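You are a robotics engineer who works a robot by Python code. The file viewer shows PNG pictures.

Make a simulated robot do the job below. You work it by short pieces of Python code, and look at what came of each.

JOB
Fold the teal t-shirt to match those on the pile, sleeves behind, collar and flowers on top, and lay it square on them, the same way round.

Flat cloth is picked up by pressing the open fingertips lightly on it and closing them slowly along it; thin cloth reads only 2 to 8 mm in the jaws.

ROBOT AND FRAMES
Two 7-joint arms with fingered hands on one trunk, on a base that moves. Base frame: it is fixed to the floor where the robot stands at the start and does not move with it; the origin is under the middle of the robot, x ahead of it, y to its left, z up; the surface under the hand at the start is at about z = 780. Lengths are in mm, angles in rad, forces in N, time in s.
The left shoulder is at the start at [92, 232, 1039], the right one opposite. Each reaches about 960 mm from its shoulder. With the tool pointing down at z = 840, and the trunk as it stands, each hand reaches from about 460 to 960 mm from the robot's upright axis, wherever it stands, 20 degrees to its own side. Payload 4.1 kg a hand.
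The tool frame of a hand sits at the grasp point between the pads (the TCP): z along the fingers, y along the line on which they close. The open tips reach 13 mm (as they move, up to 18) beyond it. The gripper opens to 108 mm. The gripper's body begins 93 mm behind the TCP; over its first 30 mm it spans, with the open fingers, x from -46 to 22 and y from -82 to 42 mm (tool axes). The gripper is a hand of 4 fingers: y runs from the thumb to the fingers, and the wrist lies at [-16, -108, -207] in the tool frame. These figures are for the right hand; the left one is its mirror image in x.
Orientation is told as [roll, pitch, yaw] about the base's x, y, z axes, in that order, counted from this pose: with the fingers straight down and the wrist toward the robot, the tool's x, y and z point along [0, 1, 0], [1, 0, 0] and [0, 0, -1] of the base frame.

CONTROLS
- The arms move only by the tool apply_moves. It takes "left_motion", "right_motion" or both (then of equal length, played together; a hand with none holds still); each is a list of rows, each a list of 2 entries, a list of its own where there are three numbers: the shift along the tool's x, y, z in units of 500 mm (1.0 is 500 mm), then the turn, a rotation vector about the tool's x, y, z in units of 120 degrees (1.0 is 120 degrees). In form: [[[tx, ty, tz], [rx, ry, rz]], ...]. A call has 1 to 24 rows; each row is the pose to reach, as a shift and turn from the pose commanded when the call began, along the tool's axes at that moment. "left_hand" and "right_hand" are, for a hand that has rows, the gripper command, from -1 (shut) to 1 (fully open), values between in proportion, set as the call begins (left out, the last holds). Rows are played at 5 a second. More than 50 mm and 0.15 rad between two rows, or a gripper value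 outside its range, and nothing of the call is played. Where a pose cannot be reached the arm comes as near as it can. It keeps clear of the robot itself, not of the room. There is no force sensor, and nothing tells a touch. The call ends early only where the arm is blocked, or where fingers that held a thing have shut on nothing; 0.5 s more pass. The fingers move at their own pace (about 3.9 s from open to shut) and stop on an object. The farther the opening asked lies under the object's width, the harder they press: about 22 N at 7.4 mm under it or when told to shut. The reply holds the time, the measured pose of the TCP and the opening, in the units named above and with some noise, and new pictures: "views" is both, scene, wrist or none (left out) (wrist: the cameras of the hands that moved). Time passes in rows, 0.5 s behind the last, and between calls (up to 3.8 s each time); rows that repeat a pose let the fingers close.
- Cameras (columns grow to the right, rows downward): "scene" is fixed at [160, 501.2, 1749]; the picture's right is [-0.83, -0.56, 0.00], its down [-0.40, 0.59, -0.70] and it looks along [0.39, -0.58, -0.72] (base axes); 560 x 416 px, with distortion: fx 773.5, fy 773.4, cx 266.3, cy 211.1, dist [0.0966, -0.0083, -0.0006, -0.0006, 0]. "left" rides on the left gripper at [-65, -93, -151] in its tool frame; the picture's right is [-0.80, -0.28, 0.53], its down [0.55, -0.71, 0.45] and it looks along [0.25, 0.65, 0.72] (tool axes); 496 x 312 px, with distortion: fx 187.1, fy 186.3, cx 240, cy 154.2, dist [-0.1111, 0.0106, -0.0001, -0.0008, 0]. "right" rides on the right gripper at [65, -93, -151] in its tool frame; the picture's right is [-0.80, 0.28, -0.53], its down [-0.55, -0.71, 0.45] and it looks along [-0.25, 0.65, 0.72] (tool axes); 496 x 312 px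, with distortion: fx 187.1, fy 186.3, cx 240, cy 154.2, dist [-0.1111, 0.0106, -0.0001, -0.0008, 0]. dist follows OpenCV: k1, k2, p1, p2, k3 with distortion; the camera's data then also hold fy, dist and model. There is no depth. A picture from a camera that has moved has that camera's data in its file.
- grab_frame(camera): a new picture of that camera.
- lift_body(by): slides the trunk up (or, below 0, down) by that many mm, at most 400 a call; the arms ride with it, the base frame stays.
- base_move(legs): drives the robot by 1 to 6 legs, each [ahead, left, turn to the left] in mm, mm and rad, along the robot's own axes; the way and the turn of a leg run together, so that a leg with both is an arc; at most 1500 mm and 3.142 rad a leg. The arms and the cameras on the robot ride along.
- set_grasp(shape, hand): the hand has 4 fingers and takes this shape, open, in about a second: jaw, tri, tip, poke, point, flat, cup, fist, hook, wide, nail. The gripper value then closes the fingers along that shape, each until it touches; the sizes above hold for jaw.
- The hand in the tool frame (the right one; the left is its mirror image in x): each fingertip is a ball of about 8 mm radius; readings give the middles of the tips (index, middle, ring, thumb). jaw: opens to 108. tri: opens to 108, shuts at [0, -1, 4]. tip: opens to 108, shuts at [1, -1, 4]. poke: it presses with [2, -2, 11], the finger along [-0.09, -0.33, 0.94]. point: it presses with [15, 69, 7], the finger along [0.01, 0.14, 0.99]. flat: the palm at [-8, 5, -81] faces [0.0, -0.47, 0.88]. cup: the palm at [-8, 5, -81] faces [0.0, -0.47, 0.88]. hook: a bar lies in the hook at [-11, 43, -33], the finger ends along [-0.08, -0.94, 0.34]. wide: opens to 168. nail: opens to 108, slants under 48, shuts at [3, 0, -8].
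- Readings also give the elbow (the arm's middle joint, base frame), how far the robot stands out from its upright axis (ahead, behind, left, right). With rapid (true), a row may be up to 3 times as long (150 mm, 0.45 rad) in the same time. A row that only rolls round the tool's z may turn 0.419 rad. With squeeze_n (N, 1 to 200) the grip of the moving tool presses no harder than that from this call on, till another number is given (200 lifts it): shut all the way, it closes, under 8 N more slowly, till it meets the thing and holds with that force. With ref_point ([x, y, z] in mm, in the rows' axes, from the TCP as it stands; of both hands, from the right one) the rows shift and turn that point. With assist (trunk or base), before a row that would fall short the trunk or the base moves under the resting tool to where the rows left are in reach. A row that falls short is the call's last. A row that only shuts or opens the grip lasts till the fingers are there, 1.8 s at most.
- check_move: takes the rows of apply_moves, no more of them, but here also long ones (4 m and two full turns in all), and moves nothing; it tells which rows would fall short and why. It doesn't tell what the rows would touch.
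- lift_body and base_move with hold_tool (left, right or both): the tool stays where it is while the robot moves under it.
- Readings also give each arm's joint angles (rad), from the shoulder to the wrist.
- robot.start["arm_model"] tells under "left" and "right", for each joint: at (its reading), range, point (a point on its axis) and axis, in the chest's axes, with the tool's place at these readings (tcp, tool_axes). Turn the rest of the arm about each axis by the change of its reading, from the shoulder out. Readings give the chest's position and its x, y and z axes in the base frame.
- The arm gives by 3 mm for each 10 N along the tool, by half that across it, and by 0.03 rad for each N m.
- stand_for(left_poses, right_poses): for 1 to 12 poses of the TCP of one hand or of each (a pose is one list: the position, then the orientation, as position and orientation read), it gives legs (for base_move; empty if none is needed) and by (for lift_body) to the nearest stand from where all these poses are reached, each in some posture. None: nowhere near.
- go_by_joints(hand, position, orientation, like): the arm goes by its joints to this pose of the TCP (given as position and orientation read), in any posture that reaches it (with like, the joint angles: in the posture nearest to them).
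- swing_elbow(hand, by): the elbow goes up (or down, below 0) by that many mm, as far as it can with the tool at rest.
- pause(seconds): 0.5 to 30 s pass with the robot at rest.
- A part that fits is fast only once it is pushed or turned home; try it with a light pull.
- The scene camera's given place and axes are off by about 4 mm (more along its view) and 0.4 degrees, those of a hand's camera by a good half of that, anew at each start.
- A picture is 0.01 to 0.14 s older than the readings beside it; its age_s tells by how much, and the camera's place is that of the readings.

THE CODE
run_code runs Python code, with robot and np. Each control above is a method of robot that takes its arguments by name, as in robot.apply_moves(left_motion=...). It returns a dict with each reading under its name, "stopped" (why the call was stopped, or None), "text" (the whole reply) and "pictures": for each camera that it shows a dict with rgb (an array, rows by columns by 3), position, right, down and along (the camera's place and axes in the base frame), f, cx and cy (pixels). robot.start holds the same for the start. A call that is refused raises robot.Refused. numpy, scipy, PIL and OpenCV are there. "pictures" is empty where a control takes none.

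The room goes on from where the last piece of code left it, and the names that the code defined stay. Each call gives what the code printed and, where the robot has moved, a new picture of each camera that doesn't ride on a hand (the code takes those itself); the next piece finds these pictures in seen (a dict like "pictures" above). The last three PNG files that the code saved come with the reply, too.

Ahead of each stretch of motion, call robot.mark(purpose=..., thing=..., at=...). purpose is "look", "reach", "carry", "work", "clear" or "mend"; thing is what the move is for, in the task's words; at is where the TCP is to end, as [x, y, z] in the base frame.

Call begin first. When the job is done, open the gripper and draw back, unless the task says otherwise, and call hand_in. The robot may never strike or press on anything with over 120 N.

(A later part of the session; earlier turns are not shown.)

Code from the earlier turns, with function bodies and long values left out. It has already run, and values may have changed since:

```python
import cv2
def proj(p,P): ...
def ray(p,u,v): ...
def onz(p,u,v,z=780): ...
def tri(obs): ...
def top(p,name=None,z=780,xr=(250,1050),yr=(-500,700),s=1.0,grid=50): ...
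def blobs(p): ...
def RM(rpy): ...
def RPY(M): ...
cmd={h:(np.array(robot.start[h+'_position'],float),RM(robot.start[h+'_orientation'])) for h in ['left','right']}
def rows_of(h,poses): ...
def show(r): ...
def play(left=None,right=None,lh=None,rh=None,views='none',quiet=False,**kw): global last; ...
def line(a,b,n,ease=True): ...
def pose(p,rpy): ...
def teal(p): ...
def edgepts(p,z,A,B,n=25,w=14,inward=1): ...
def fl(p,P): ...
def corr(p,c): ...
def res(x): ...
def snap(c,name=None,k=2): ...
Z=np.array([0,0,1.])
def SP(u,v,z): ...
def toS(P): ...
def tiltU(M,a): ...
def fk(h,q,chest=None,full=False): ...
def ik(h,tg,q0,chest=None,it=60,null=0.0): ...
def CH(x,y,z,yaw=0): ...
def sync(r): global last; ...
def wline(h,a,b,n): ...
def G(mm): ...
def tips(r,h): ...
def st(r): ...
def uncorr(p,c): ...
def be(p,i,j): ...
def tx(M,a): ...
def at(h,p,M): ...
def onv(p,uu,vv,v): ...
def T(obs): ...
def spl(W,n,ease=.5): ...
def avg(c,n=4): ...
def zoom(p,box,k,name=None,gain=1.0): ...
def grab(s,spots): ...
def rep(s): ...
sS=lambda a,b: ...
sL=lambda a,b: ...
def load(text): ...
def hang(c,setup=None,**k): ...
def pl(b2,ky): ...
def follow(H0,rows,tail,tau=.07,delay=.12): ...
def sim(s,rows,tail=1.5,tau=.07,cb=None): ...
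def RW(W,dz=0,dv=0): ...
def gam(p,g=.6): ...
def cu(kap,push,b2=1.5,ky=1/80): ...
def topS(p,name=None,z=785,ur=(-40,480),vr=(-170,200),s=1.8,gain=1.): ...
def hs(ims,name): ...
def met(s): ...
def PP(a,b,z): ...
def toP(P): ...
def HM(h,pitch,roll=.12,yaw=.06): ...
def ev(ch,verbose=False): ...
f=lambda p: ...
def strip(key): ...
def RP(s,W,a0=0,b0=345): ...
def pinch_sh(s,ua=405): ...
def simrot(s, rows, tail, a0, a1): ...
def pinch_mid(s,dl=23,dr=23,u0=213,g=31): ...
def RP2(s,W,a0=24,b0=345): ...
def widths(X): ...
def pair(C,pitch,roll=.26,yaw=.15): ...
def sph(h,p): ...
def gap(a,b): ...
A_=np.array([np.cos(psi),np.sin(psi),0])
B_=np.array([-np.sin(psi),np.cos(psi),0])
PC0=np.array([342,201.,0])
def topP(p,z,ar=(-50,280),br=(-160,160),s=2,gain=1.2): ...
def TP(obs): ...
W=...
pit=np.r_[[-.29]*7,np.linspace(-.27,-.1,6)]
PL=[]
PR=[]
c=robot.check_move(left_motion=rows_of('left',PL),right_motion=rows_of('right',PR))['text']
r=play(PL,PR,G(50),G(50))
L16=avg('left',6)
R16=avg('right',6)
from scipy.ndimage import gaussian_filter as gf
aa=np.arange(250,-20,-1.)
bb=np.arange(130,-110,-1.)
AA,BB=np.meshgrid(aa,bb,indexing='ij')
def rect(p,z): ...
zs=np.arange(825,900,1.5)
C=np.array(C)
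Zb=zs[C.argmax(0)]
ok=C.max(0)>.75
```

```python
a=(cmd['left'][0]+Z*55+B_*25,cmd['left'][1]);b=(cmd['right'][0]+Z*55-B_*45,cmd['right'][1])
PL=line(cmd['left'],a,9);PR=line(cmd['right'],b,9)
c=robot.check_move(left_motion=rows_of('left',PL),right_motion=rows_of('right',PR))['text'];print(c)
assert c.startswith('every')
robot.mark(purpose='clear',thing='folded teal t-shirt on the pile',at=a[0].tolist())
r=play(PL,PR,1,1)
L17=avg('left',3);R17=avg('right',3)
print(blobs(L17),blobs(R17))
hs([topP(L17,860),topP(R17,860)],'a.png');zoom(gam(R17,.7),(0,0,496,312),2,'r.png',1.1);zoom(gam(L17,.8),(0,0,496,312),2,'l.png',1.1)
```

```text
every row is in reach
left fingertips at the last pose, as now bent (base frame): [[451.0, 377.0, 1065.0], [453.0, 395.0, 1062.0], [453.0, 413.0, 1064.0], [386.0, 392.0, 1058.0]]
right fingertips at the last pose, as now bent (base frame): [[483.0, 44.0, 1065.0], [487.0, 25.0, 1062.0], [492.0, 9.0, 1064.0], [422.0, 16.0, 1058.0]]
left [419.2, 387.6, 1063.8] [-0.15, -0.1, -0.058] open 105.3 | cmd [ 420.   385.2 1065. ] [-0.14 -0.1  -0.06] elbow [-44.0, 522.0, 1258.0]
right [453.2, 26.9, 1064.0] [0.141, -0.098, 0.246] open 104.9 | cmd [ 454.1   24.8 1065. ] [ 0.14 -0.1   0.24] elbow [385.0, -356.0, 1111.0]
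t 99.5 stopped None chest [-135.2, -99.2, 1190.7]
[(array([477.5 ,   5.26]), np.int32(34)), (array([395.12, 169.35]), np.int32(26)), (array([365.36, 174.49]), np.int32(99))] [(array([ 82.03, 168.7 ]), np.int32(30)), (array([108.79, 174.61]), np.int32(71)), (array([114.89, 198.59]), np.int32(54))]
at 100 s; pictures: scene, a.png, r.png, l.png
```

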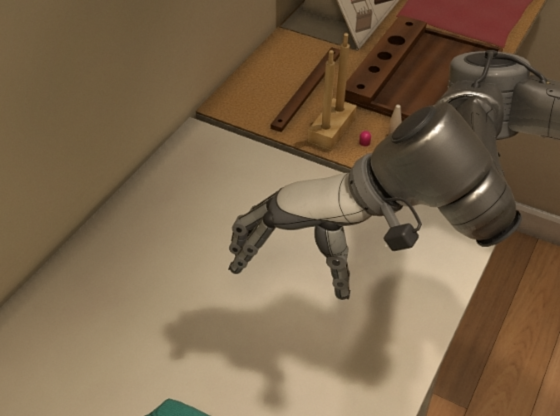

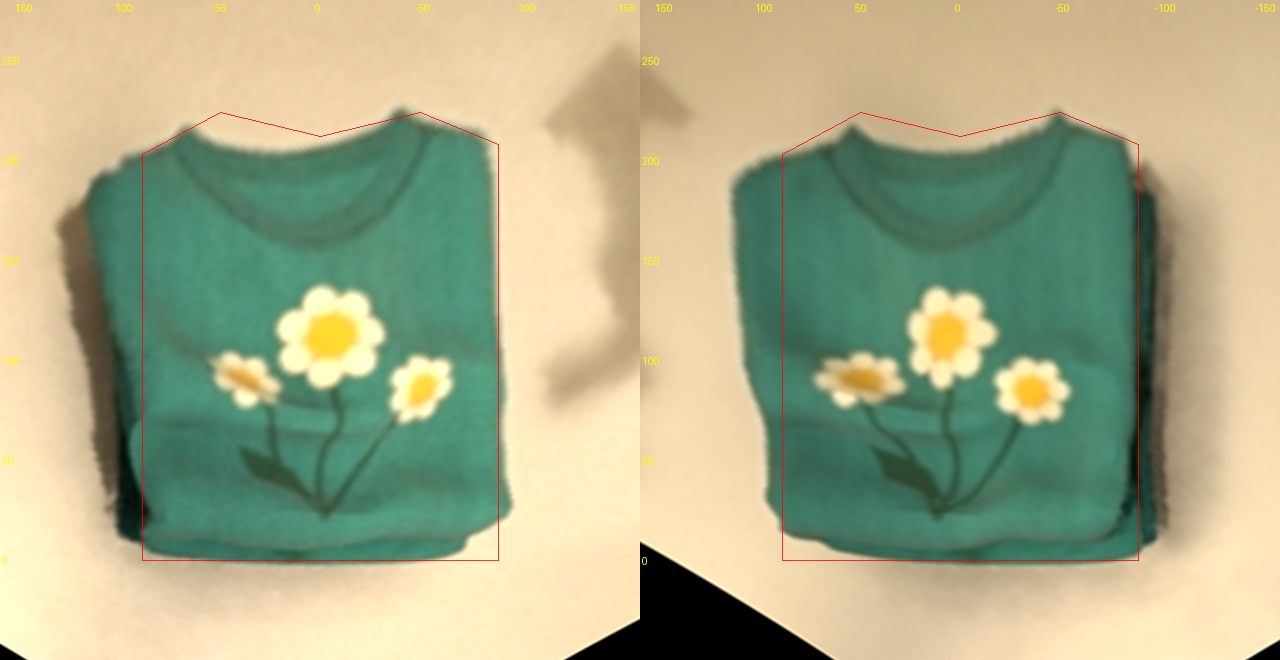

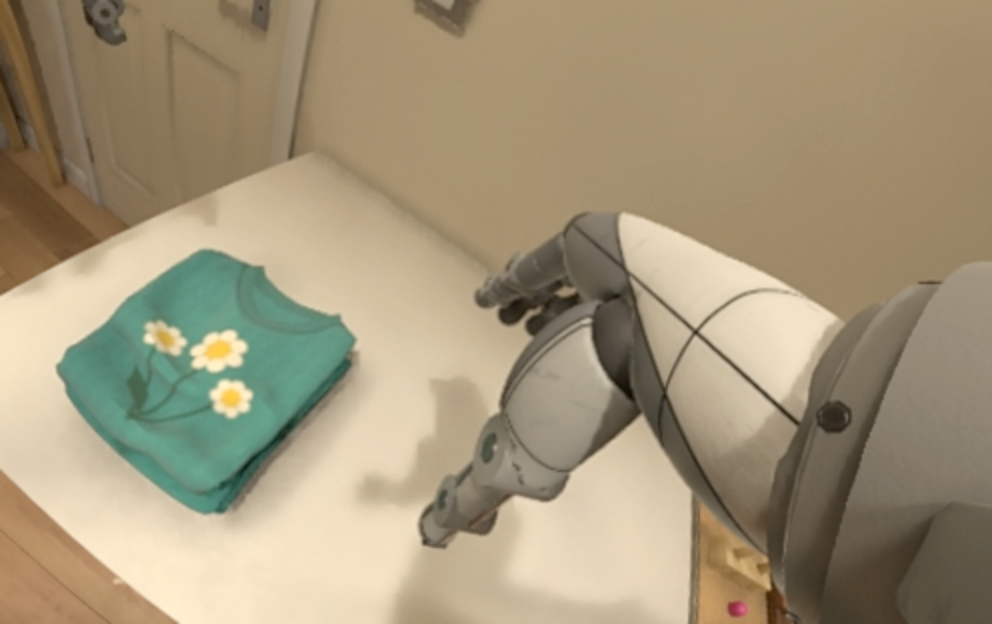

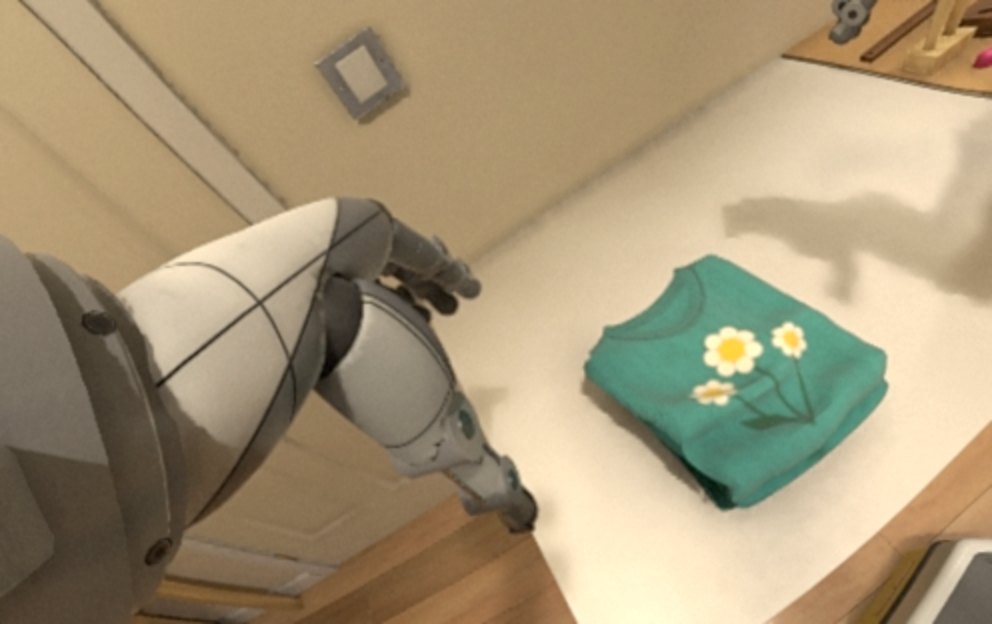

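Request:
hand_in()

```text
Handed in.
```

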